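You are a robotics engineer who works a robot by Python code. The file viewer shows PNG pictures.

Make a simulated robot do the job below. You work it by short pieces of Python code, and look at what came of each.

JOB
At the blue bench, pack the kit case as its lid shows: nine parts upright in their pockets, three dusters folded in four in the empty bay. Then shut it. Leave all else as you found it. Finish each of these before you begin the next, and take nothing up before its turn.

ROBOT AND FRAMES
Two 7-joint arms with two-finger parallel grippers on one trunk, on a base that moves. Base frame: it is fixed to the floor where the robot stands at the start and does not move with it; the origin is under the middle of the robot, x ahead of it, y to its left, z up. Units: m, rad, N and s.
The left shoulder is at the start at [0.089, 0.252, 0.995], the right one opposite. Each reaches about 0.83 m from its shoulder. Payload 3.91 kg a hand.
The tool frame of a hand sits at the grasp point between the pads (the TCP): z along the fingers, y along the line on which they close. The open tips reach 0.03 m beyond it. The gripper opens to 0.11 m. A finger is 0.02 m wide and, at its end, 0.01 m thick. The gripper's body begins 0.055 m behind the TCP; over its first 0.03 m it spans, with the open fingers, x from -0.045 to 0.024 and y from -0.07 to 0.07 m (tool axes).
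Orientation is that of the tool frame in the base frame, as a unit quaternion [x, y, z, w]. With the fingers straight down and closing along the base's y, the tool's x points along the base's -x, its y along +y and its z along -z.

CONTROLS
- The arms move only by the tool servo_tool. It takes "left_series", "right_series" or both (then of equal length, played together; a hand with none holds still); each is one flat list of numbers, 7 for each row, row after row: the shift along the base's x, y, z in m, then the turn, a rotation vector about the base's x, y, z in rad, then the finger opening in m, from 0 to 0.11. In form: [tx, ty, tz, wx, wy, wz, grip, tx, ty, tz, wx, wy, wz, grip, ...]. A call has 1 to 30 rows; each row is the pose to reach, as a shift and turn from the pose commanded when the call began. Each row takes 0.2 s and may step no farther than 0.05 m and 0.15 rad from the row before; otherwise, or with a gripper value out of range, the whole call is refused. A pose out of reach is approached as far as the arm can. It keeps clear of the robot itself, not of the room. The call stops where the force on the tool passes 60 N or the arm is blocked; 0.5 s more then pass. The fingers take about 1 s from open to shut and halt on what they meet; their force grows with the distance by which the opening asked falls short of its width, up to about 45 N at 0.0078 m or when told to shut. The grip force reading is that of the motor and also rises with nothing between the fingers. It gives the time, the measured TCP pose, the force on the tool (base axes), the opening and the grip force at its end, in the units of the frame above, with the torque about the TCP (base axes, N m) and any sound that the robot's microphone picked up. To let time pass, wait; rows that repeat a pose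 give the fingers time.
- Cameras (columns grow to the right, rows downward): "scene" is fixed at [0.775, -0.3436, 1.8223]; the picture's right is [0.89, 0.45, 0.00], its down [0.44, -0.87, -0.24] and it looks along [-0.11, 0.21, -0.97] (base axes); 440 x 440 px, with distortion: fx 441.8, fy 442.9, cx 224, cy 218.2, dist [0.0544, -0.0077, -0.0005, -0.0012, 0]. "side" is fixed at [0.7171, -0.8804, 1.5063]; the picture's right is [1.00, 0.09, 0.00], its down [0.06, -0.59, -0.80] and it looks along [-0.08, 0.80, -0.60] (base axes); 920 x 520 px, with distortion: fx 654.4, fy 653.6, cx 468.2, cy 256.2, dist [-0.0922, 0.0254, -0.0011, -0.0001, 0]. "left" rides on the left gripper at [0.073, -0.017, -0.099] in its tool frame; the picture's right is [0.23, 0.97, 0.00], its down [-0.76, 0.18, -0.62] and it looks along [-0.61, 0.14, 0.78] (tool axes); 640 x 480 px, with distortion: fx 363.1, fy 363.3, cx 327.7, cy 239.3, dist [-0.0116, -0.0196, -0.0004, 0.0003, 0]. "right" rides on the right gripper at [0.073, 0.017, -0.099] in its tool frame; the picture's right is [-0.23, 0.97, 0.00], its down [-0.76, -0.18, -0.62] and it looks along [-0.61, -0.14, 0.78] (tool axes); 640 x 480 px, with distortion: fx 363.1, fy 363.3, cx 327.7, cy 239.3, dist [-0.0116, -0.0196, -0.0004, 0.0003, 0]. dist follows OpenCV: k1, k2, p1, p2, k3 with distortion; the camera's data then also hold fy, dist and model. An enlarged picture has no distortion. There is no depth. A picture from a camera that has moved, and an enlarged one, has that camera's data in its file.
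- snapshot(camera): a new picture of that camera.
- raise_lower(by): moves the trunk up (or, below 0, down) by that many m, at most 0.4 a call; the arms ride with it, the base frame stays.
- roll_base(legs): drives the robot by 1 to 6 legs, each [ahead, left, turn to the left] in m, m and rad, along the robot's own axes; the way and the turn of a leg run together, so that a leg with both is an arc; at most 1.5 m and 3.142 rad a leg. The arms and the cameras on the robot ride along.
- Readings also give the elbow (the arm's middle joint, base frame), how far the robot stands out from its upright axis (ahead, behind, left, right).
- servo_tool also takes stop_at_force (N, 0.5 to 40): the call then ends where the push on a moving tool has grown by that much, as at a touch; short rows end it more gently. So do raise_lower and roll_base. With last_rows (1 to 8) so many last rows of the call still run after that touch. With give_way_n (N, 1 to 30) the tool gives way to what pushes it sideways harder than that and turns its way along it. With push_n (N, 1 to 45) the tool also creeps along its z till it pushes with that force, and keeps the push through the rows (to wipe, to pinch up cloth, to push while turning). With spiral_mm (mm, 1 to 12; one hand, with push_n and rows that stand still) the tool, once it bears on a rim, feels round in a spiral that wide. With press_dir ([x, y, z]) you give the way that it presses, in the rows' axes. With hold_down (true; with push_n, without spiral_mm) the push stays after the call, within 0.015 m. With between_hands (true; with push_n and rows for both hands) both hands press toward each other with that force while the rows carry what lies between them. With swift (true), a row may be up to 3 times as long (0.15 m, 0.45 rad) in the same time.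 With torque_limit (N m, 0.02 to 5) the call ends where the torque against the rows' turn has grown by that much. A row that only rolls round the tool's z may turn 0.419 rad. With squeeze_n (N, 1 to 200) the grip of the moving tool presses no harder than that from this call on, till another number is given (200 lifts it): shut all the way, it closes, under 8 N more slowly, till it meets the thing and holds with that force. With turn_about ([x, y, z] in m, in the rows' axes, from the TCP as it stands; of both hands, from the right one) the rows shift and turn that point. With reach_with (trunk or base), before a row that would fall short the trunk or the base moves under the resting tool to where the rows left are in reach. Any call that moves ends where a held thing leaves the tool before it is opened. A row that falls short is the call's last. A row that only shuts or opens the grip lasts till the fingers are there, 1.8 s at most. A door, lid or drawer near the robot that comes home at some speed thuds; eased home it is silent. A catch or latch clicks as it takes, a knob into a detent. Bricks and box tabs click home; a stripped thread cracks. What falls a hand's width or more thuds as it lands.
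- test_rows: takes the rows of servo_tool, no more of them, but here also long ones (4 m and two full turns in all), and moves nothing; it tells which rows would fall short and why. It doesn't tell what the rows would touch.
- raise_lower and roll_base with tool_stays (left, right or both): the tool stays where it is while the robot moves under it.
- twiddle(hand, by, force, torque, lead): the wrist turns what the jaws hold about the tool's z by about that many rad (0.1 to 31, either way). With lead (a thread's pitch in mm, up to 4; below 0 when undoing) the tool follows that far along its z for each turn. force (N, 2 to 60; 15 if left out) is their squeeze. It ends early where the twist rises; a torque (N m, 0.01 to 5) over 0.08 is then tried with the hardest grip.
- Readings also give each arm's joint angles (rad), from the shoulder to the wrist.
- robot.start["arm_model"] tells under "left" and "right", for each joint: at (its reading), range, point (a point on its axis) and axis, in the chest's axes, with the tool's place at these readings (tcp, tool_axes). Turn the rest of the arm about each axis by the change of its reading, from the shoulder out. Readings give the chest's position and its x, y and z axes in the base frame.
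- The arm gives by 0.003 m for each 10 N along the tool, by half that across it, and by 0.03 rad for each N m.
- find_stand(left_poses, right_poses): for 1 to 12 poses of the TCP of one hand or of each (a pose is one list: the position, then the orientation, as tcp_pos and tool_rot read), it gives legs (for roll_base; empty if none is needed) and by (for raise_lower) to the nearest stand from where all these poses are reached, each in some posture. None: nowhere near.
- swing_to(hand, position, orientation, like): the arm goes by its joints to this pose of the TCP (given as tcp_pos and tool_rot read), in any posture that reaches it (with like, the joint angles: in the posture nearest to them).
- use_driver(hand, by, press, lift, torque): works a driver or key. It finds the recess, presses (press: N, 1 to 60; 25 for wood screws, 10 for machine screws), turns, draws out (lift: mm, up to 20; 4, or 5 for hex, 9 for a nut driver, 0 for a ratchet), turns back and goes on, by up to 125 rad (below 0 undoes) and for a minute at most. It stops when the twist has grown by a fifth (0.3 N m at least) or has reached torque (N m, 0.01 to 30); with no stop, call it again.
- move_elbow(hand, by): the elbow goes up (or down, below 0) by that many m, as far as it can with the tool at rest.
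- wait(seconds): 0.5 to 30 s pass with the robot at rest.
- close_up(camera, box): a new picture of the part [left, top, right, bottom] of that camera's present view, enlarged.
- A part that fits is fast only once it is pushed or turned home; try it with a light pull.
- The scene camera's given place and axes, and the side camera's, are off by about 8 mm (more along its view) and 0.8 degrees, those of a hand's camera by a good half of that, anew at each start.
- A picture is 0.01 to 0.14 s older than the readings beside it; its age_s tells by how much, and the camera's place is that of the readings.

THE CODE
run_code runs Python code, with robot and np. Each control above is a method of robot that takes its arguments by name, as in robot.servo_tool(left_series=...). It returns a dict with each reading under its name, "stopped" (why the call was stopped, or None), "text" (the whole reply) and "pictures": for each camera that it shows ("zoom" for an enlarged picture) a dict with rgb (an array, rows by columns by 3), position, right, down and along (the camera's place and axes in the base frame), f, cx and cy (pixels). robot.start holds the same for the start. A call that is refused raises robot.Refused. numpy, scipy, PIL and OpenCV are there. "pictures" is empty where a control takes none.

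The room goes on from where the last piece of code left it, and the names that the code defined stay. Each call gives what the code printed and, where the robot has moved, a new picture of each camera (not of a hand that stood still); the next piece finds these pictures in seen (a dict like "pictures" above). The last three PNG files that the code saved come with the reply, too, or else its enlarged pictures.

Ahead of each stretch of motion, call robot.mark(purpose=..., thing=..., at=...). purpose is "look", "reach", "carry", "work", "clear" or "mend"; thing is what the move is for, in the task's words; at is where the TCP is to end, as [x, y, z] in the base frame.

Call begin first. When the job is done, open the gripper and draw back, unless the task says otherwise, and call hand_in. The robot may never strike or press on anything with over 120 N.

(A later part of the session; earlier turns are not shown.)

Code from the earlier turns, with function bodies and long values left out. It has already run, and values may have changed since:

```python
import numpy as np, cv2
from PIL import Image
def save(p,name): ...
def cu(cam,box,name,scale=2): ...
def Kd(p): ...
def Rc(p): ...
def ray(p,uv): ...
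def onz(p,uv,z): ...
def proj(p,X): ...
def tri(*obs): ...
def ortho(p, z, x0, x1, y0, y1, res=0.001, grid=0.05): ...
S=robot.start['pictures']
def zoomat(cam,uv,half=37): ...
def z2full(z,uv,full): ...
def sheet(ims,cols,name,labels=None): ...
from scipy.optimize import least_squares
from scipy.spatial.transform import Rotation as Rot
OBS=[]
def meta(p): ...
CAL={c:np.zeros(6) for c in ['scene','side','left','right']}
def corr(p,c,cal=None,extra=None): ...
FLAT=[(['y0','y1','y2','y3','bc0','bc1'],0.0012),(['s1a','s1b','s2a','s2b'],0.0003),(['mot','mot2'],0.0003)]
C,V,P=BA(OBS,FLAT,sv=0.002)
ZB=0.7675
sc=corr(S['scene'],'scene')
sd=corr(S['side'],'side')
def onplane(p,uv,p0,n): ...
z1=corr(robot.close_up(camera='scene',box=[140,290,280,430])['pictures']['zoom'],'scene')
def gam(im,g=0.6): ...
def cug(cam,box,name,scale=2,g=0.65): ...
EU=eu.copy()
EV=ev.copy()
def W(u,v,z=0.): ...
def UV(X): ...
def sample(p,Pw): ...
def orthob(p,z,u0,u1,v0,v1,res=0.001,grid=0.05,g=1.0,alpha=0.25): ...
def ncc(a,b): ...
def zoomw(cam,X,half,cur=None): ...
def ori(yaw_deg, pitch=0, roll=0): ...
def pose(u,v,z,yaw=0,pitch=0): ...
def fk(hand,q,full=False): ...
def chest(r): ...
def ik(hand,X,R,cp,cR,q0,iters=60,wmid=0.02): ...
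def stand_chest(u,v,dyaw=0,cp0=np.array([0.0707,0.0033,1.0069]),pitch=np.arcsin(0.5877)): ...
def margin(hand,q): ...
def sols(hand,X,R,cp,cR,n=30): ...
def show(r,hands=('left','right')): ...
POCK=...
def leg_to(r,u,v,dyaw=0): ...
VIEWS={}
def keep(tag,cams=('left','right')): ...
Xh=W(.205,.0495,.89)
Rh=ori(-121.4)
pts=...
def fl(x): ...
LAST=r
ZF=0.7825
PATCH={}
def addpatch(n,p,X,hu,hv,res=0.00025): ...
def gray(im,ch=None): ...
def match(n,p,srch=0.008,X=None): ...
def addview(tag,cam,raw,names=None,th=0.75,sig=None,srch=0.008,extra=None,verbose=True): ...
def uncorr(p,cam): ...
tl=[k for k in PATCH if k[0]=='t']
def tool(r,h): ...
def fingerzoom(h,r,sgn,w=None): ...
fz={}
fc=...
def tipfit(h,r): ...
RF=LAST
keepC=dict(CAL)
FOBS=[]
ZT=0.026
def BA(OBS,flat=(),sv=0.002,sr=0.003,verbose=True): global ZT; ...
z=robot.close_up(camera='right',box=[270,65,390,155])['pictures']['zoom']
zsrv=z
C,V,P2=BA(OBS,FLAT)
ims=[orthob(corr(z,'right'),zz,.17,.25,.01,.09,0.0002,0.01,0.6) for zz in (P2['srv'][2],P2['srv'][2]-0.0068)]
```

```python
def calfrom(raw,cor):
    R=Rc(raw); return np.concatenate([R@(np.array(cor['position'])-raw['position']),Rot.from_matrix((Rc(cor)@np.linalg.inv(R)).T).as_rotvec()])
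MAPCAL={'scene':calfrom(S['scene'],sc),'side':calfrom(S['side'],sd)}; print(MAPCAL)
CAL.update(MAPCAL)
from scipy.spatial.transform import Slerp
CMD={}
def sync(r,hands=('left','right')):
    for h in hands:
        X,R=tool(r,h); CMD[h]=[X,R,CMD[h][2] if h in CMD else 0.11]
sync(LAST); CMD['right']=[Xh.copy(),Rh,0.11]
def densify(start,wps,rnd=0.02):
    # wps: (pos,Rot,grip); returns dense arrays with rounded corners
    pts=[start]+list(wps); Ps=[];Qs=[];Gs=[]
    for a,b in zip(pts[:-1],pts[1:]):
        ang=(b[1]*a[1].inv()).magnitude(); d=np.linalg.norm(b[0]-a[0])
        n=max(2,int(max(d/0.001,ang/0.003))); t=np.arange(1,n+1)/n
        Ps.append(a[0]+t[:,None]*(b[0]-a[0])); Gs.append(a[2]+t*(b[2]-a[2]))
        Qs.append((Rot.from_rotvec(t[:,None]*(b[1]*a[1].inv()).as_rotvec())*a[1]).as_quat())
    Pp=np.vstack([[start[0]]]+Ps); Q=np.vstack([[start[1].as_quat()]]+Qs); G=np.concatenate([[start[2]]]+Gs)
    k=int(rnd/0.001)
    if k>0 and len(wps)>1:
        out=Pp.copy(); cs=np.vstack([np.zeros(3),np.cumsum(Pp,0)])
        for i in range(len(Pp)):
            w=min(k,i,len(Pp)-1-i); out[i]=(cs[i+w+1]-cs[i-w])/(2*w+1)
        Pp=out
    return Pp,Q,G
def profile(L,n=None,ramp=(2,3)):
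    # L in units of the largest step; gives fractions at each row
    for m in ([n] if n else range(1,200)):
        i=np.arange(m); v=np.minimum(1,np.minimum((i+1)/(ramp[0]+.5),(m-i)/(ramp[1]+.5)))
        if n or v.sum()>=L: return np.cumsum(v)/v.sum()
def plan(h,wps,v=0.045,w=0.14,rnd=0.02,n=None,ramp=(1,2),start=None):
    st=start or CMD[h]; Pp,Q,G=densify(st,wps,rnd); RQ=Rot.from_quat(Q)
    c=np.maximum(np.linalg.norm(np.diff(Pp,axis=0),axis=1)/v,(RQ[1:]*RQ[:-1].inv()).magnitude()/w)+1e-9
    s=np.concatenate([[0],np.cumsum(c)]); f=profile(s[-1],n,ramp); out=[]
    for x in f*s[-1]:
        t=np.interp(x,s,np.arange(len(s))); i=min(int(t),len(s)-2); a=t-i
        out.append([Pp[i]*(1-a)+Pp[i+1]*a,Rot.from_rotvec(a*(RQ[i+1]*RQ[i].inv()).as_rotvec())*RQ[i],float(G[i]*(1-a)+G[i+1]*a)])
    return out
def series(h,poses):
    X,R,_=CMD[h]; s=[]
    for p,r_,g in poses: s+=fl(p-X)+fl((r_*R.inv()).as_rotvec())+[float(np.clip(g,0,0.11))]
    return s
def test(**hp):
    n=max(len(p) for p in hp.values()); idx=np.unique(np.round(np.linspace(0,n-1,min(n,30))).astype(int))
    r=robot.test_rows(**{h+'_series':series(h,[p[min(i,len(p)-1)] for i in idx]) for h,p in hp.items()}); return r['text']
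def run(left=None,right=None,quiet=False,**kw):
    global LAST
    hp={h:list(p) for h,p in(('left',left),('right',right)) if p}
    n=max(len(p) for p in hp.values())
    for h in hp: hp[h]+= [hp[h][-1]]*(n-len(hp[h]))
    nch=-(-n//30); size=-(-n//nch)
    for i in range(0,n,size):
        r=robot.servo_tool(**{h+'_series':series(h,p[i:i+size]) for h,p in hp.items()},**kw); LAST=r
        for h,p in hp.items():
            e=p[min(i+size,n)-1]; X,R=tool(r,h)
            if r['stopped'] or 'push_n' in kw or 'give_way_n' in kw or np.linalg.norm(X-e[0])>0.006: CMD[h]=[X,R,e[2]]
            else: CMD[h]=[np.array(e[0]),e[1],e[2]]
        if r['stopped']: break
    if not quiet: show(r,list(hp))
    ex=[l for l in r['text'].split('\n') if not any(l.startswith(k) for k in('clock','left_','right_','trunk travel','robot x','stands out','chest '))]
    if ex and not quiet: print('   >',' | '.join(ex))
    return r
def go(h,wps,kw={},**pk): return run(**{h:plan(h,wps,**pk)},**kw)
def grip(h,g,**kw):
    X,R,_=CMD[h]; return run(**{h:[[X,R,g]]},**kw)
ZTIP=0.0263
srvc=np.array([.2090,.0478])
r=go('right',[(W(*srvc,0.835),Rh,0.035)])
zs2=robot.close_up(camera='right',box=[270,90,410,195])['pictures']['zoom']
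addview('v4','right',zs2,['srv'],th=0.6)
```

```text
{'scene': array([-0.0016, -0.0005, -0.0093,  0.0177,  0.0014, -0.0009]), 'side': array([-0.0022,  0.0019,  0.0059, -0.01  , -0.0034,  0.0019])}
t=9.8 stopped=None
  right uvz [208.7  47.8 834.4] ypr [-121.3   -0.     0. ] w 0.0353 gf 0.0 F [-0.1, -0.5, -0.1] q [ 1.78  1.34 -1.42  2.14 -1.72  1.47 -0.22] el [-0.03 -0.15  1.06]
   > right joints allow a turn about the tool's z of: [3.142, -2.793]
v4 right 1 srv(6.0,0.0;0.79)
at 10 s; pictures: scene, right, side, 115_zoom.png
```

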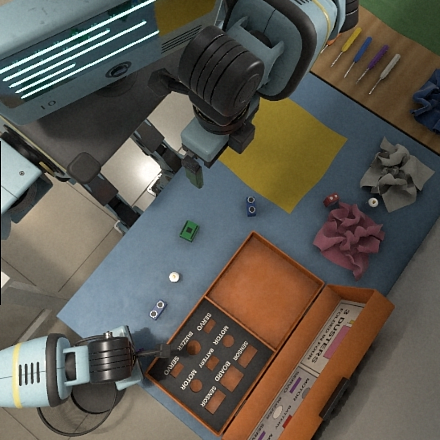

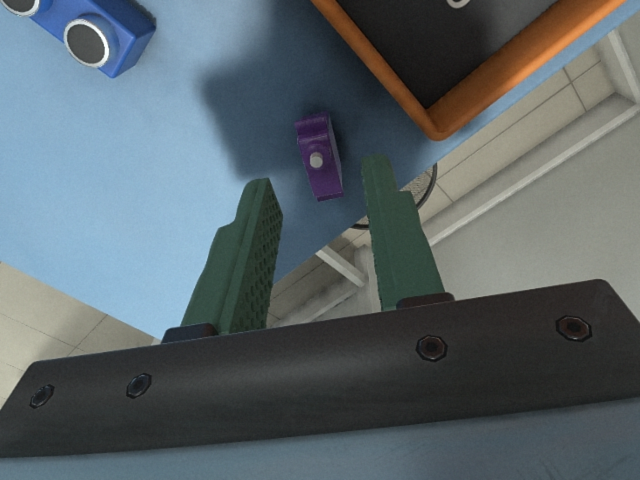

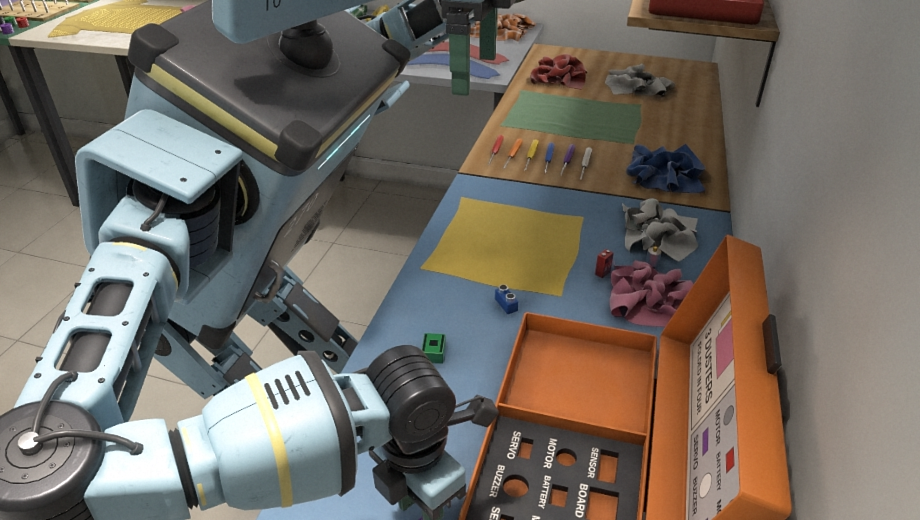

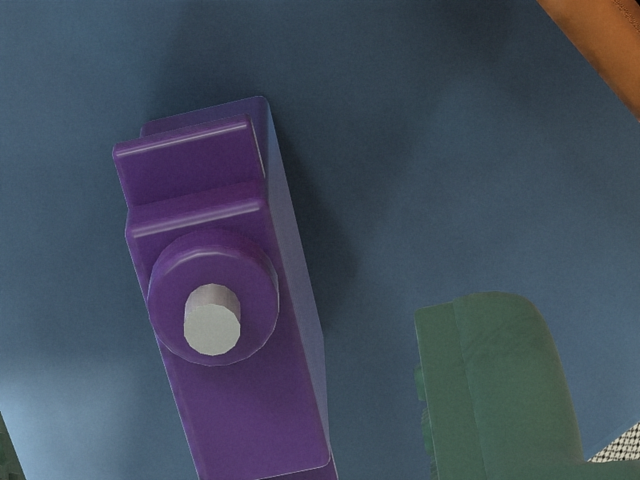

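```python
keep('v4',['right'])
OBS[:]=[o for o in OBS if not(o[0]=='srv' and o[2] in('rightv3','rightv4'))]
def addobs(n,cam,tag,raw,uv,px=0.5): OBS.append((n,cam,cam+tag,meta(raw),np.array(uv,float),max(px/raw['f'],0.0005)))
addobs('srv','right','v3',zsrv,(289,254)); addobs('srv','right','v4',zs2,(212,329))
a,b=corr(zsrv,'right'),corr(zs2,'right')
print(UV(tri((a,(289,254)),(b,(212,329)))[0]))
def blob(raw,uv,rad,thr=None,dark=True):
    g=raw['rgb'].astype(float).mean(2); c=np.round(uv).astype(int)
    ref=g[c[1]-1:c[1]+2,c[0]-1:c[0]+2].mean(); t=thr or ref*1.0+45
    m=(g<t).astype(np.uint8) if dark else (g>thr).astype(np.uint8)
    n,lab=cv2.connectedComponents(m,connectivity=4); mk=lab==lab[c[1],c[0]]
    ys,xs=np.nonzero(mk); return np.array([xs.mean(),ys.mean()]),len(xs)
e3=blob(VIEWS[('v3','right')],(153,18),20); e4=blob(VIEWS[('v4','right')],(86,44),20); print(e3,e4)
print(UV(tri((corr(VIEWS[('v3','right')],'right'),e3[0]),(corr(VIEWS[('v4','right')],'right'),e4[0]))[0]),UV(P['s1b']))
addobs('s1b','right','v3',VIEWS[('v3','right')],e3[0],0.4); addobs('s1b','right','v4',VIEWS[('v4','right')],e4[0],0.4)
X,R=tool(LAST,'right')
for z in (0.795,0.797,0.799): print(z,UV(onz(b,(212,329),z)),'body top corners',[np.round(UV(onz(b,uv,z-0.0068))[:2]*1000,1) for uv in((126,233),(265,200),(330,464))])
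```

```text
[0.2115 0.0532 0.7966]
(array([152.4202,  17.515 ]), 633) (array([85.1631, 43.3605]), 1079)
[0.1838 0.1419 0.7903] [0.1815 0.1406 0.7965]
0.795 [0.2111 0.0524 0.795 ] body top corners [array([209.8,  62.5]), array([221.2,  55.8]), array([206.3,  31.2])]
0.797 [0.2119 0.0531 0.797 ] body top corners [array([210.5,  63. ]), array([221.8,  56.3]), array([207.1,  32.2])]
0.799 [0.2126 0.0537 0.799 ] body top corners [array([211.3,  63.5]), array([222.4,  56.9]), array([207.9,  33.1])]
at 10 s; pictures: none, as the robot has not moved
```

```python
ZBR=0.762
r=go('right',[(W(.2088,.0476,ZBR+0.016+ZTIP+0.0005),Rh,0.028)],v=0.02)
r=grip('right',0.0,squeeze_n=15)
zg=robot.close_up(camera='right',box=[250,110,410,230])['pictures']['zoom']; GR=LAST; keep('g1',['right'])
```

```text
t=10.7 stopped=None
  right uvz [209.7  47.1 804.8] ypr [-121.4   -0.     0. ] w 0.0294 gf 0.1 F [0.0, -0.2, 0.1] q [ 1.73  1.32 -1.45  2.11 -1.78  1.41 -0.23] el [-0.02 -0.15  1.05]
   > right joints allow a turn about the tool's z of: [3.142, -2.793]
t=12.2 stopped=None
  right uvz [209.   47.9 804.6] ypr [-121.4   -0.     0. ] w 0.0129 gf 12.3 F [-0.1, -0.2, 0.2] q [ 1.72  1.32 -1.45  2.12 -1.78  1.41 -0.22] el [-0.02 -0.15  1.05]
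   > right joints allow a turn about the tool's z of: [3.142, -2.793]
at 12 s; pictures: scene, right, side, 120_zoom.png
```

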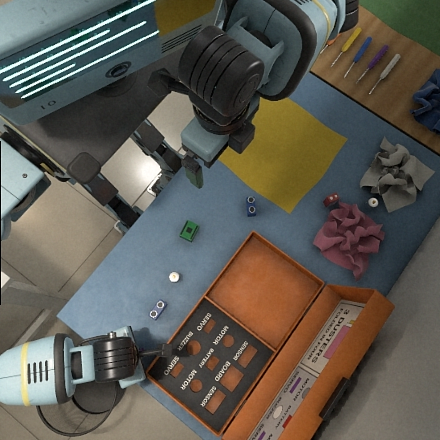

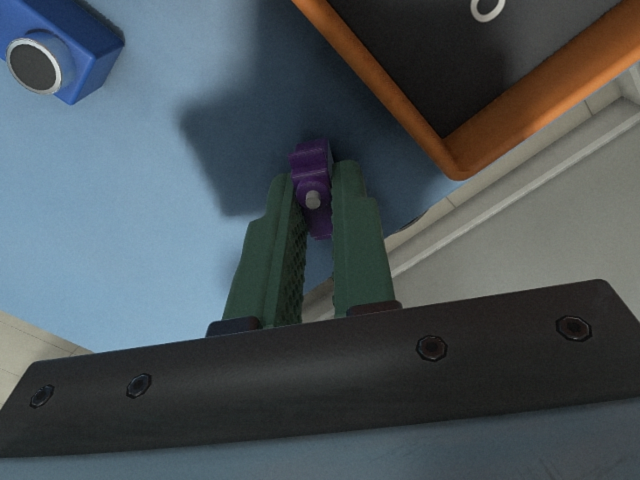

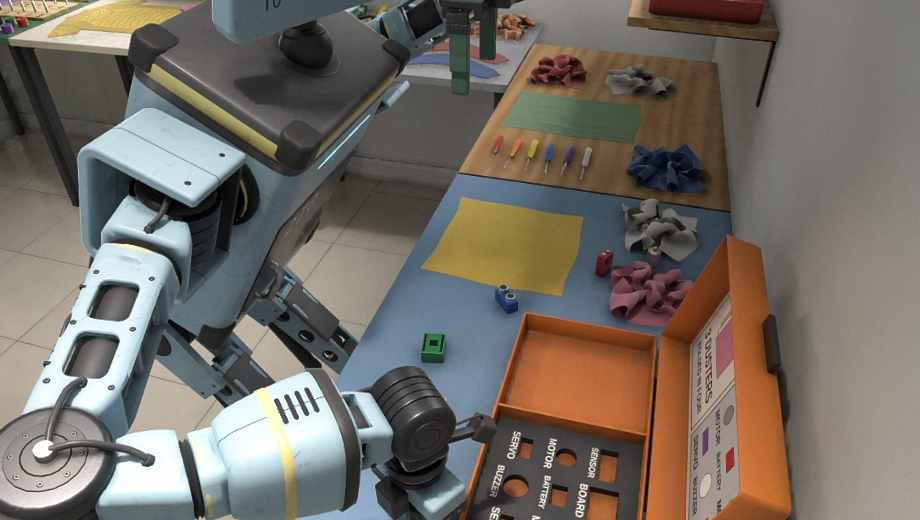

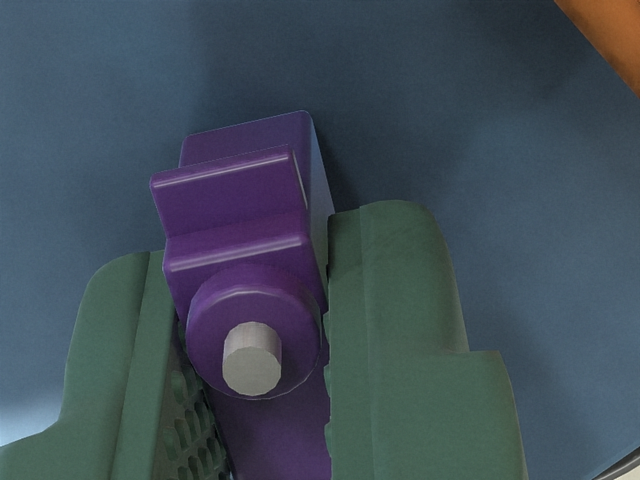

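```python
def intool(r,h,p,uv,z):
    X,R=tool(r,h); return R.inv().apply(onz(p,uv,z)-X)
for uv in((184,136),(307,109)): print(intool(GR,'right',corr(zg,'right'),uv,ZBR))
robot.mark(purpose='carry',thing='servo',at=fl(W(.3016,.078,.8075)))
X0=CMD['right'][0].copy(); R0=CMD['right'][1]
r=go('right',[(X0+[0,0,.055],R0,0),(W(.3016,.078,X0[2]+.055),ori(-90),0),(W(.3016,.078,X0[2]+.024),ori(-90),0)],v=0.035,rnd=0.012)
keep('h1',['right'])
def locate(h,raw,names=None,th=0.7,srch=0.009,dz0=0.0,verbose=True):
    # camera offset (map minus told) from the foam labels
    ex=np.array([0,0,dz0,0,0,0.])
    for it in range(3):
        p=corr(raw,h,extra=ex); pts=[];uvs=[];nm=[]
        for n in (names or tl):
            X,s=match(n,p,srch if it==0 else 0.003)
            if X is not None and s>th: pts.append(PATCH[n]['X']); uvs.append(proj(p,X)[0]); nm.append(n)
        pts=np.array(pts);uvs=np.array(uvs)
        f=lambda e: np.concatenate([((proj(corr(raw,h,extra=e),pts)-uvs)/0.4).ravel(),e[3:]/0.004,e[:3]/0.01])
        s=least_squares(f,ex,x_scale=0.001,loss='soft_l1'); ex=s.x
    if verbose: print('locate',len(nm),'rms px',np.sqrt(np.mean((s.fun[:-6]*0.4)**2)).round(2),'map-told uvz',np.round([ex[:3]@EU*1000,ex[:3]@EV*1000,ex[2]*1000],1),'rot',np.round(ex[3:]*1000,1))
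    return ex,nm,uvs
ex,nm,uvs=locate('right',VIEWS[('h1','right')],dz0=0.005); print(nm)
```

```text
[ 0.0135 -0.0068  0.0426]
[0.0135 0.0063 0.0426]
t=14.2 stopped=None
  right uvz [302.2  77.6 828.7] ypr [-90.   -0.2  -0. ] w 0.0129 gf 12.8 F [-0.3, -0.3, 0.1] q [ 1.81  1.05 -1.4   1.81 -1.73  1.52 -0.83] el [ 0.06 -0.11  1.04]
   > right joints allow a turn about the tool's z of: [3.84, -2.094]
locate 6 rms px 0.13 map-told uvz [-5.7 -0.5  0.7] rot [-1.3  0.   4.5]
['tSRa', 'tSRb', 'tMRa', 'tMRb', 'tBZb', 'tVRa']
at 14 s; pictures: scene, right, side
```

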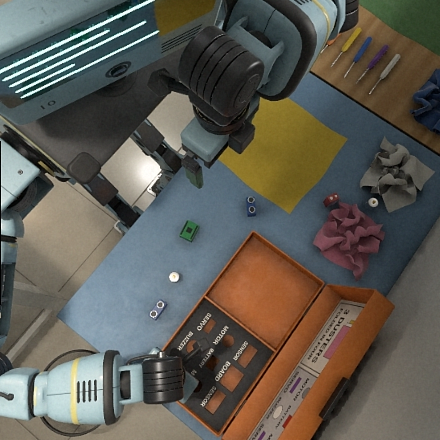

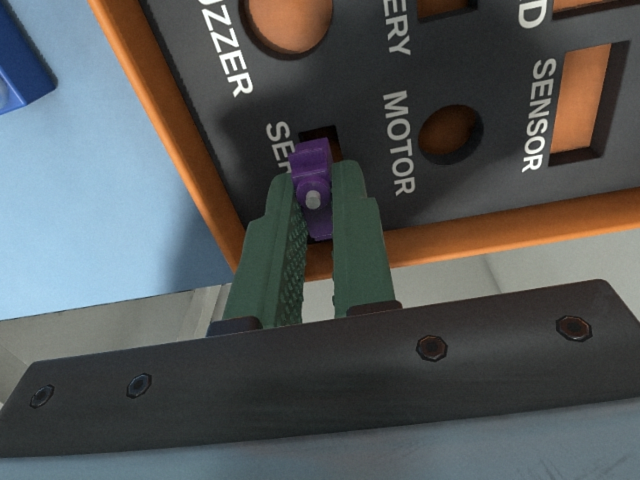

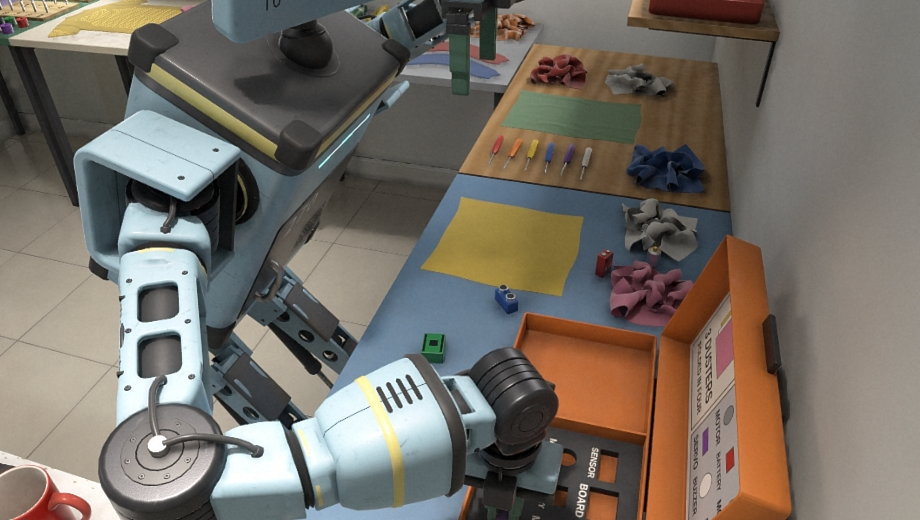

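```python
addpatch('O',z1,W(.2830,.0595,ZF),0.006,0.005); PATCH['O']['ch']=2
g1=VIEWS[('g1','right')]
e=blob(g1,(32,65),20); print(e)
Xo,s=match('O',corr(g1,'right',extra=np.array([0,0,0.003,0,0,0])),0.009); print(UV(Xo),s)
uvo=proj(corr(g1,'right',extra=np.array([0,0,0.003,0,0,0])),Xo)[0]; print(uvo)
pts=np.array([P['s1b'],PATCH['O']['X']]); uvs_=np.array([e[0],uvo])
s=least_squares(lambda e_: np.concatenate([((proj(corr(g1,'right',extra=e_),pts)-uvs_)/0.4).ravel(),e_[3:]/0.003]),np.zeros(6),x_scale=0.001)
print([s.x[:3]@EU*1000,s.x[:3]@EV*1000,s.x[2]*1000],s.x[3:]*1000,s.fun)
h1=VIEWS[('h1','right')]
a=orthob(corr(h1,'right',extra=ex),ZF,.25,.44,.03,.17,0.00025,0.01,0.7)
b=orthob(z1,ZF,.25,.44,.03,.17,0.00025,0.01,0.7)
zh=robot.close_up(camera='right',box=[250,110,410,260])['pictures']['zoom']
sheet([a,b,gam(zh['rgb'])],3,'a.png');
```

```text
(array([32.2653, 66.8693]), 1538)
Traceback (most recent call last):
  File "code33", line 5, in <module>
    Xo,s=match('O',corr(g1,'right',extra=np.array([0,0,0.003,0,0,0])),0.009); print(UV(Xo),s)
                                                                                    ~~^^^^
  File "code12", line 4, in UV
    def UV(X): X=np.array(X,float); return np.stack([(X-B0)@EU,(X-B0)@EV,X[...,2]],-1)
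                                                                         ~^^^^^^^
IndexError: too many indices for array: array is 0-dimensional, but 1 were indexed
at 14 s; pictures: none, as the robot has not moved
```

```python
h1=VIEWS[('h1','right')]
a=orthob(corr(h1,'right',extra=ex),ZF,.24,.44,.02,.17,0.00025,0.01,0.7)
b=orthob(z1,ZF,.24,.44,.02,.17,0.00025,0.01,0.7)
zh=robot.close_up(camera='right',box=[250,110,410,260])['pictures']['zoom']
sheet([a,b,gam(zh['rgb'])],3,'a.png');
Image.fromarray(g1['rgb'][:40,455:520]).resize((650,400),Image.BICUBIC).save('b.png')
```

```text
at 14 s; pictures: a.png, b.png
```

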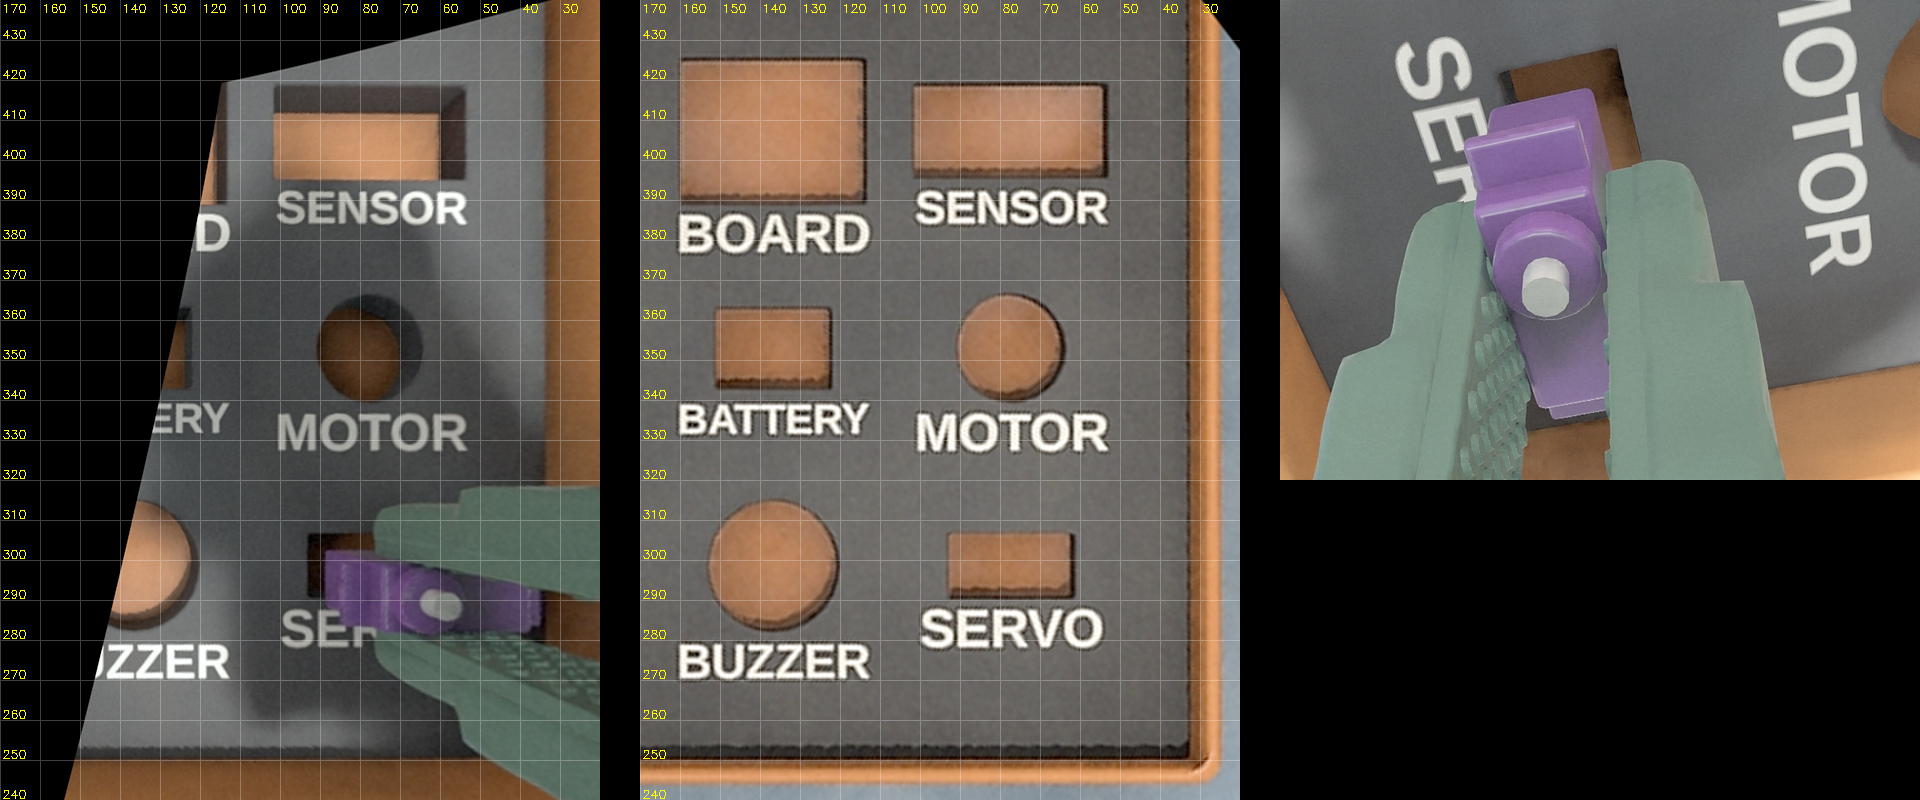

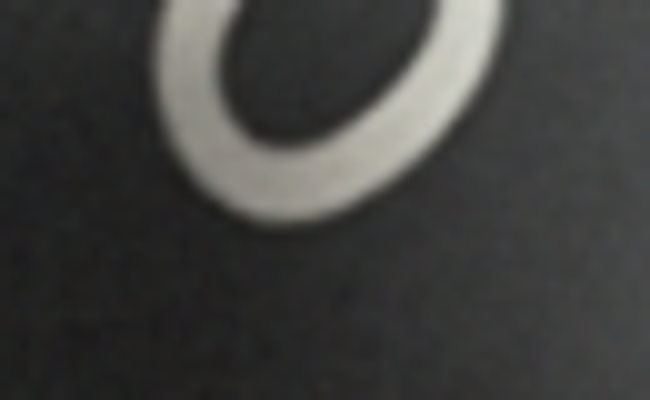

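```python
pts=np.array([P['s1b'],W(.2829,.0595,ZF)]); uvs_=np.array([e[0],(487.8,2.0)])
s=least_squares(lambda e_: np.concatenate([((proj(corr(g1,'right',extra=e_),pts)-uvs_)/0.4).ravel(),(e_[3:]-ex[3:])/0.003]),np.zeros(6),x_scale=0.001)
print([s.x[:3]@EU*1000,s.x[:3]@EV*1000,s.x[2]*1000],s.x[3:]*1000,s.fun)
zhc=corr(zh,'right'); X,R=tool(LAST,'right')
for zb in (0.0426,0.040,0.038):
    def it(uv,zt):
        o,v=ray(zhc,uv); o=R.inv().apply(o-X); v=R.inv().apply(v); return np.round((o+v*(zt-o[2])/v[2])*1000,1)
    print(zb,'bottom',it((211,108),zb),it((312,88),zb),'top',it((196,213),zb-.027),it((306,186),zb-.027),'far',it((258,408),zb-.027),'horn',it((265,293),zb-.0338))
zx=corr(zh,'right',extra=ex)
print('pocket corners',UV(onz(zx,(217,70),ZF)),UV(onz(zx,(337,47),ZF)))
print('told pocket corners',UV(onz(zhc,(217,70),ZF-ex[2])),UV(onz(zhc,(337,47),ZF-ex[2])))
```

```text
[np.float64(-5.9333887022249), np.float64(1.0400851834090488), np.float64(0.898441499230518)] [-1.5573  0.0032  2.9118] [-0.0253 -0.1365  0.0154  0.1371 -0.0926 -0.0045 -0.5303]
0.0426 bottom [13.4 -7.  42.6] [13.1  6.3 42.6] top [13.1 -6.7 15.6] [13.6  6.  15.6] far [-15.3  -7.2  15.6] horn [ 5.3 -0.6  8.8]
0.04 bottom [14.5 -6.5 40. ] [14.2  6.6 40. ] top [14.4 -6.1 13. ] [14.9  6.3 13. ] far [-13.4  -6.5  13. ] horn [ 6.9 -0.   6.2]
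0.038 bottom [15.3 -6.1 38. ] [15.   6.8 38. ] top [15.4 -5.6 11. ] [15.9  6.6 11. ] far [-11.8  -6.   11. ] horn [8.2 0.4 4.2]
pocket corners [0.2911 0.0934 0.7825] [0.307  0.093  0.7825]
told pocket corners [0.2966 0.0943 0.7818] [0.3125 0.0937 0.7818]
at 14 s; pictures: none, as the robot has not moved
```

```python
R0=CMD['right'][1]
dcm=CMD['right'][0]-tool(LAST,'right')[0]; print(dcm)
r=go('right',[(W(.3042,.0770,.8235),R0,0),(W(.3042,.0770,.8075),R0,0)],v=0.005,rnd=0.001,kw=dict(stop_at_force=4))
zh=robot.close_up(camera='right',box=[250,110,410,260])['pictures']['zoom']
```

```text
[-0.0005  0.0005  0.0001]
t=15.6 stopped=None
  right uvz [304.9  76.7 809.1] ypr [-90.1  -0.1   0.1] w 0.0129 gf 13.0 F [-0.5, -0.8, 3.2] q [ 1.78  1.04 -1.42  1.79 -1.76  1.48 -0.84] el [ 0.06 -0.11  1.03]
   > right joints allow a turn about the tool's z of: [3.84, -2.094]
at 16 s; pictures: scene, right, side, 128_zoom.png
```

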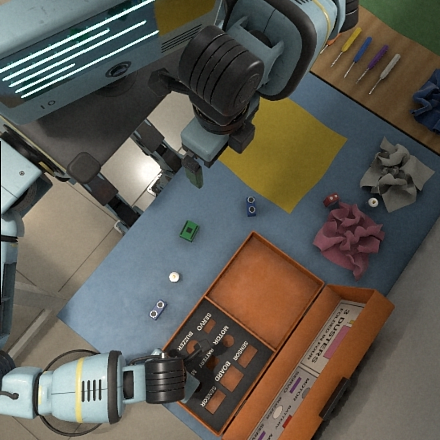

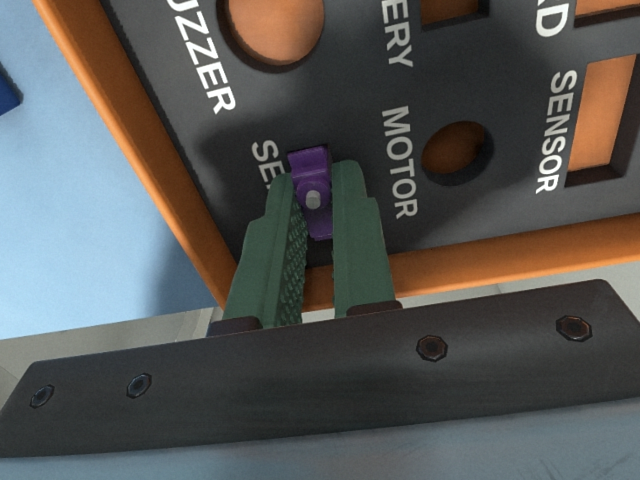

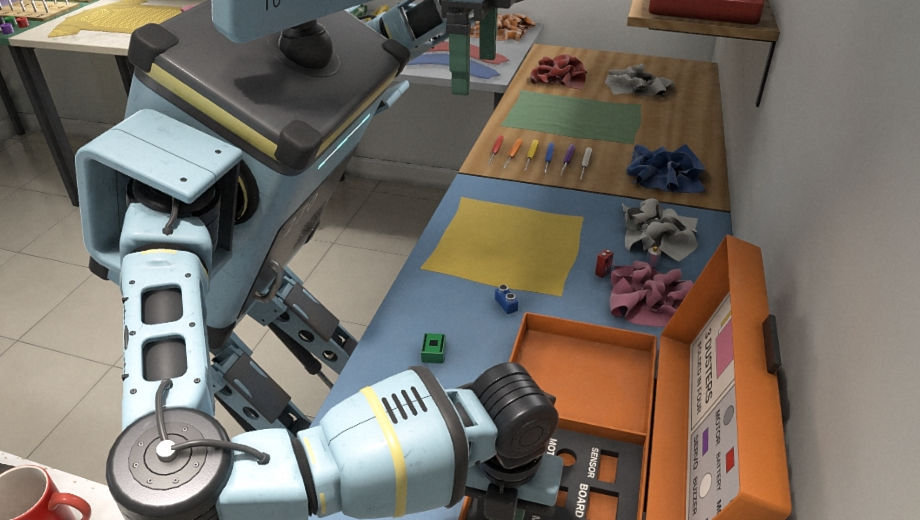

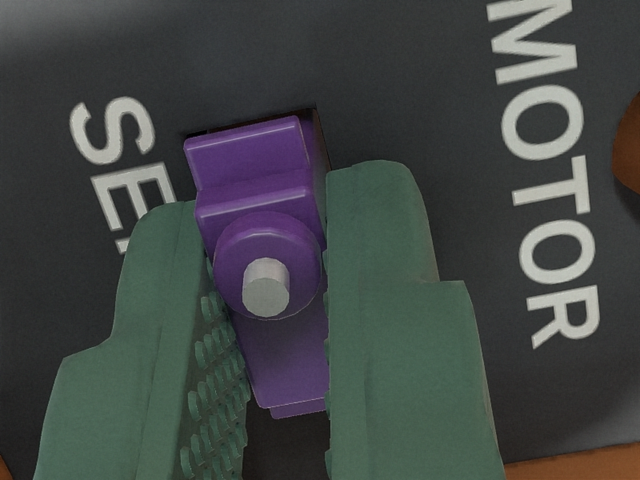

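```python
OFF={'right':np.array([0.0057,-0.0003,-0.0008])}
def T(h,u,v,z): o=OFF[h]; return W(u+o[0],v+o[1],z+o[2])
def release_reach(h,thing,prev,gopen,Xg,Rg,gpre,lift=0.05,above=0.035,via=None):
    X0,R0,_=CMD[h]
    robot.mark(purpose='clear',thing=prev,at=fl(X0+[0,0,lift]))
    run(**{h:[[X0+[0,0,0.0005],R0,gopen],[X0+[0,0,0.001],R0,gopen]]},quiet=True)
    robot.mark(purpose='reach',thing=thing,at=fl(Xg))
    zt=max(X0[2]+lift,Xg[2]+above)
    wps=[(np.array([X0[0],X0[1],zt]),R0,gopen)]+(via or [])+[(np.array([Xg[0],Xg[1],zt]),Rg,gpre),(Xg,Rg,gpre)]
    return go(h,wps,v=0.04,rnd=0.012,ramp=(1,3))
r=release_reach('right','sensor','servo',0.024,T('right',.1812,.1529,ZB+0.0137+ZTIP),ori(-87.8),0.038)
zpre=robot.close_up(camera='right',box=[230,70,430,270])['pictures']['zoom']
r=grip('right',0.0,squeeze_n=15); GR=LAST
zg=robot.close_up(camera='right',box=[230,90,430,270])['pictures']['zoom']
```

```text
t=18.4 stopped=None
  right uvz [186.6 152.7 806.1] ypr [-87.9   0.1   0.1] w 0.0367 gf 0.0 F [-0.4, -0.2, -0.1] q [ 1.7   1.1  -1.45  2.27 -1.86  1.51 -0.44] el [ 0.04 -0.12  1.02]
   > right joints allow a turn about the tool's z of: [3.491, -2.618]
t=20.0 stopped=None
  right uvz [186.7 152.7 806.3] ypr [-87.9   0.1   0.1] w 0.0203 gf 12.4 F [-0.4, -0.4, -0.2] q [ 1.7   1.1  -1.45  2.27 -1.86  1.51 -0.44] el [ 0.04 -0.12  1.02]
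   > right joints allow a turn about the tool's z of: [3.491, -2.618]
at 20 s; pictures: scene, right, side, 132_zoom.png, 134_zoom.png
```

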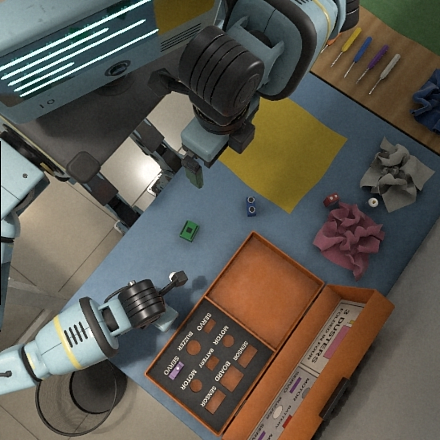

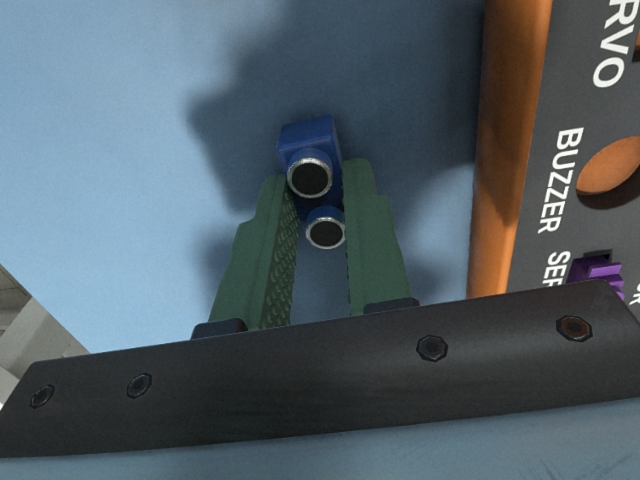

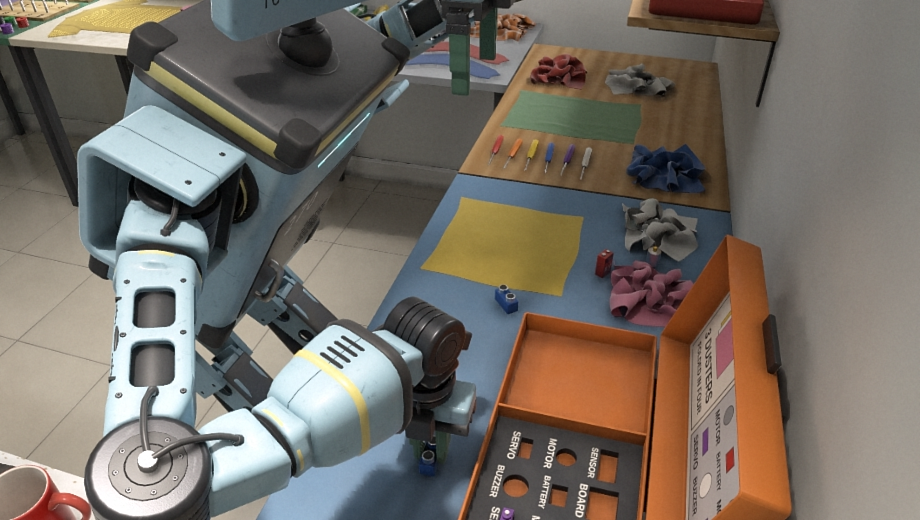

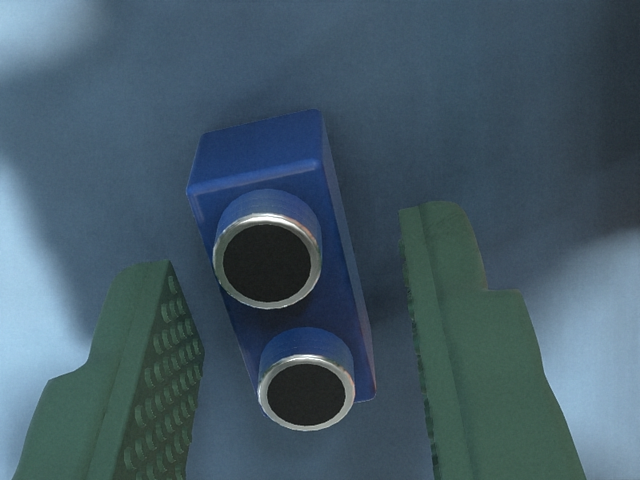

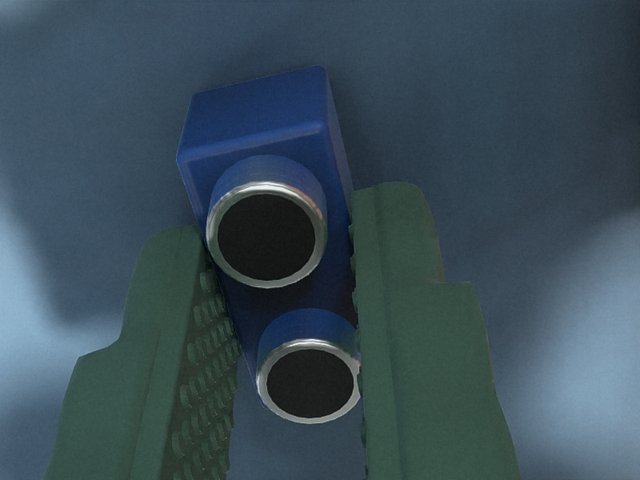

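```python
ea=intool(GR,'right',corr(zg,'right'),(266,236),0.7957); eb=intool(GR,'right',corr(zg,'right'),(310,382.5),0.7957)
print(ea,eb,np.linalg.norm(ea-eb),(ea+eb)/2,[intool(GR,'right',corr(zg,'right'),uv,0.7667) for uv in((193,94),(325,65))])
def carry_hover(h,thing,pk,held,yaw=-90,lift=0.052,hov=0.023,pitch=0,via=None):
    # held: part's base centre in tool frame
    X0,R0,g=CMD[h]; Rg=ori(yaw,pitch); u,v=POCK[pk]
    Xs=T(h,u,v,ZB+0.004)-Rg.apply(held)
    robot.mark(purpose='carry',thing=thing,at=fl(Xs))
    zt=Xs[2]-0.004+lift
    return go(h,[(np.array([X0[0],X0[1],zt]),R0,g)]+(via or [])+[(np.array([Xs[0],Xs[1],zt]),Rg,g),(Xs+[0,0,hov-0.004],Rg,g)],v=0.04,rnd=0.01,ramp=(1,3))
def aim(h,pk,held):
    raw=robot.snapshot(camera=h)['pictures'][h]
    o=OFF[h]; ex,nm,uvs=locate(h,raw,dz0=-o[2])
    X,R=tool(LAST,h); cam=corr(raw,h)['position']
    base=cam+ex[:3]+Rot.from_rotvec(ex[3:]).apply(X+R.apply(held)-cam)
    d=W(*POCK[pk],ZB+0.004)-base
    print(nm,'part base (map)',np.round(UV(base)*1000,1),'to go',np.round([d@EU*1000,d@EV*1000,d[2]*1000],1))
    return X+d,raw,ex
held=np.array([*((ea+eb)/2)[:2],0.8063-0.7667])
r=carry_hover('right','sensor','SR',held)
Xs,raw,ex=aim('right','SR',held)
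zh=robot.close_up(camera='right',box=[230,70,430,270])['pictures']['zoom']
```

```text
[0.0135 0.0003 0.0106] [-0.011   0.0003  0.0106] 0.02447065834846569 [0.0012 0.0003 0.0106] [array([ 0.0233, -0.0095,  0.0396]), array([0.023 , 0.0103, 0.0396])]
t=22.4 stopped=None
  right uvz [413.2  76.5 829.5] ypr [-90.1  -0.1  -0.1] w 0.0203 gf 12.0 F [0.2, -0.4, -0.2] q [ 1.88  0.76 -1.4   1.27 -1.73  1.53 -1.08] el [ 0.13 -0.04  1.04]
   > right joints allow a turn about the tool's z of: [4.014, -1.92]
locate 5 rms px 0.23 map-told uvz [-5.8 -1.7  0.2] rot [-2.8 -0.4  4.5]
['tBb', 'tSRa', 'tBATb', 'tMRa', 'tMRb'] part base (map) [408.1  75.6 790.3] to go [ -1.1   2.2 -18.8]
at 22 s; pictures: scene, right, side, 138_zoom.png
```

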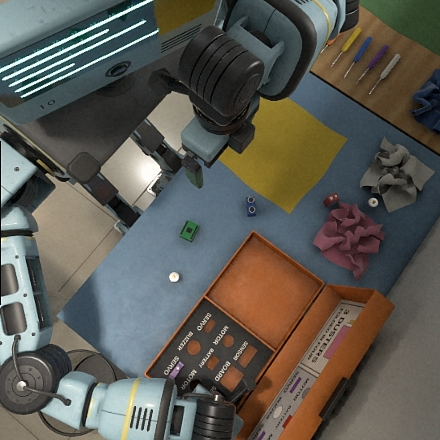

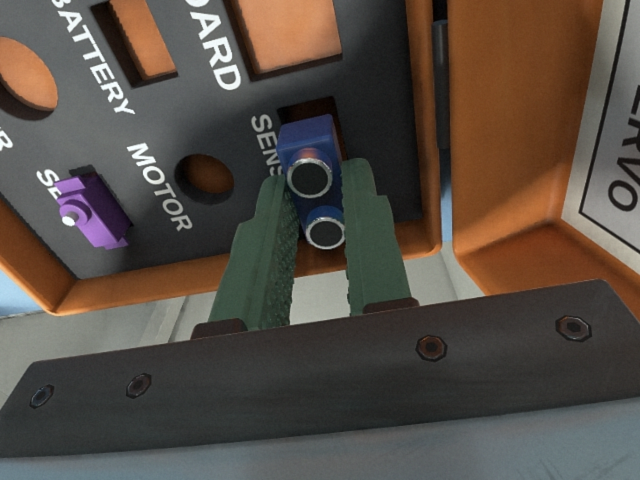

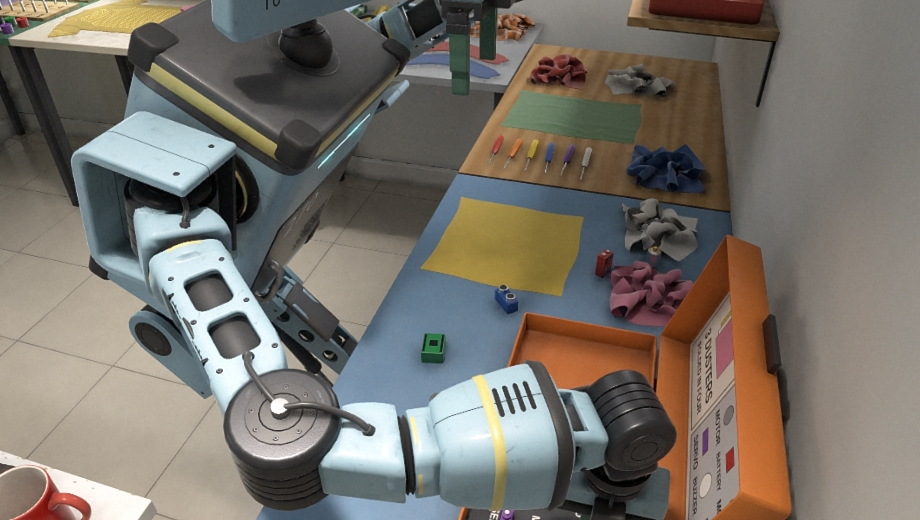

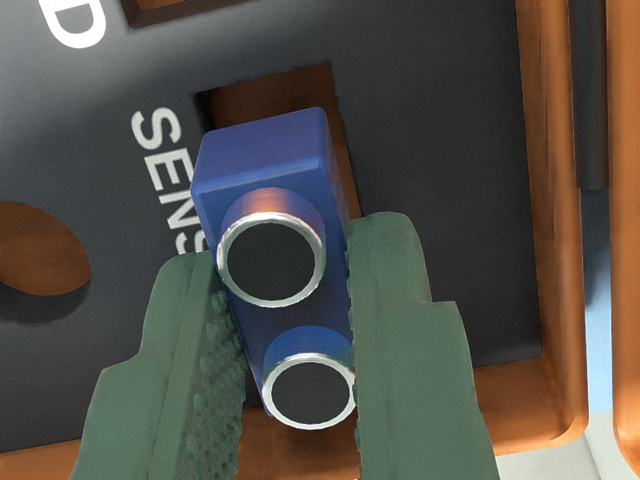

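```python
def insert(h,Xs,extra=0.001):
    X,R,g=CMD[h]; Xm=tool(LAST,h)[0]; b=(X-Xm)*[1,1,0]*0.7
    Xs=Xs+b
    return go(h,[(np.array([Xs[0],Xs[1],X[2]-0.003]),R,g),(Xs-[0,0,extra],R,g)],v=0.005,rnd=0.001,kw=dict(stop_at_force=4))
r=insert('right',Xs+0.0003*EV)
zh=robot.close_up(camera='right',box=[230,70,430,270])['pictures']['zoom']; print(UV(Xs))
```

```text
t=24.4 stopped=stopped in row 6 (right hand): the force on the tool changed by as much as was asked; the commanded pose now lies on the row's line, as far along as the tool got
  right uvz [412.1  78.5 810.7] ypr [-90.1  -0.1  -0.1] w 0.0203 gf 12.4 F [-0.2, -0.6, 0.4] q [ 1.85  0.75 -1.41  1.26 -1.74  1.5  -1.08] el [ 0.13 -0.04  1.03]
   > right joints allow a turn about the tool's z of: [4.014, -1.92] | stopped in row 6 (right hand): the force on the tool changed by as much as was asked; the commanded pose now lies on the row's line, as far along as the tool got
[0.4121 0.0787 0.8107]
at 24 s; pictures: scene, right, side, 141_zoom.png
```

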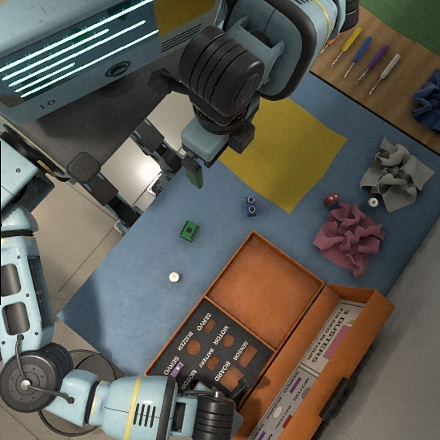

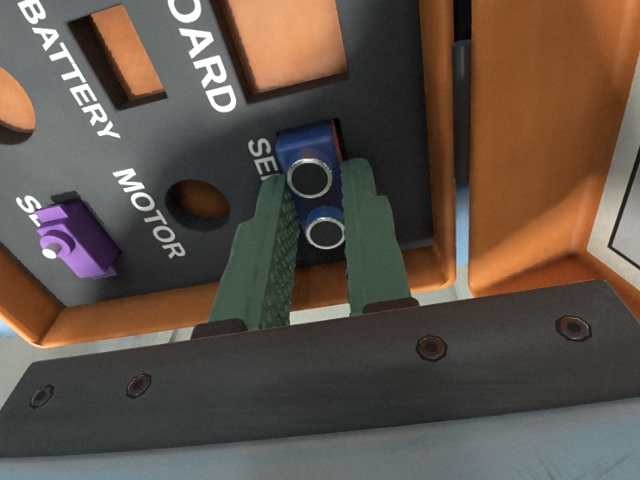

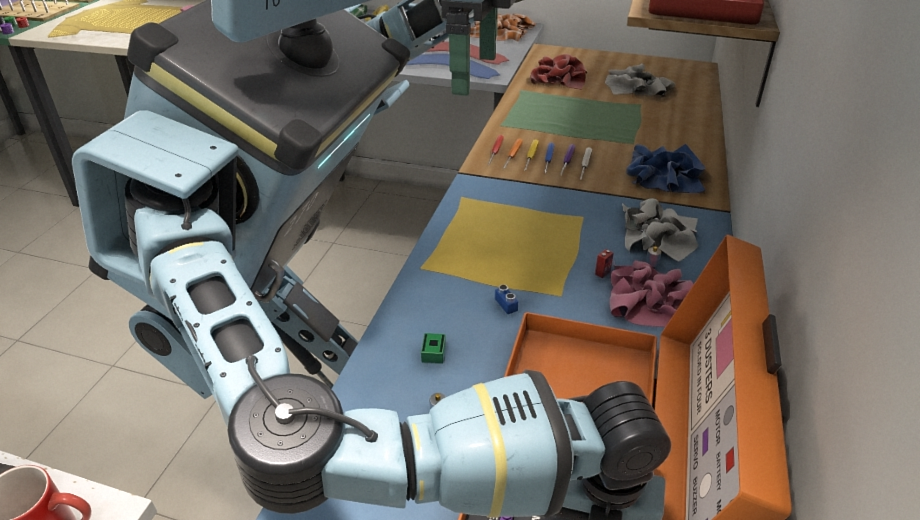

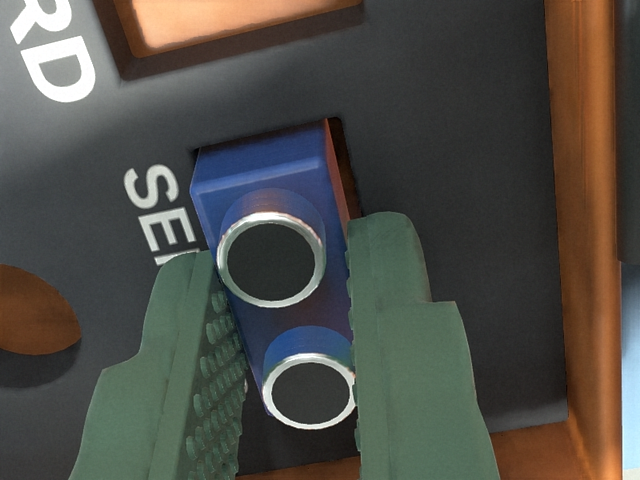

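```python
OFF['right']=np.array([0.0055,0.0005,-0.0008])
r=release_reach('right','motor','sensor',0.031,T('right',.1657,.2344,ZB+0.014+ZTIP),ori(-90),0.040,lift=0.045)
r=grip('right',0.0,squeeze_n=15); GR=LAST
zg=robot.close_up(camera='right',box=[240,110,400,260])['pictures']['zoom']
```

```text
t=27.8 stopped=None
  right uvz [170.1 235.4 806.6] ypr [-90.3  -0.1   0.1] w 0.0403 gf 0.1 F [-0.1, -0.2, 0.3] q [ 1.71  0.85 -1.48  2.3  -1.9   1.59 -0.14] el [ 0.1  -0.07  1.  ]
   > right joints allow a turn about the tool's z of: [3.316, -2.967]
t=29.6 stopped=None
  right uvz [170.1 235.4 806.6] ypr [-89.9  -0.1   0.1] w 0.0231 gf 13.2 F [0.2, -0.3, 0.4] q [ 1.71  0.85 -1.48  2.3  -1.9   1.59 -0.15] el [ 0.1  -0.07  1.  ]
   > right joints allow a turn about the tool's z of: [3.316, -2.967]
at 30 s; pictures: scene, right, side, 146_zoom.png
```

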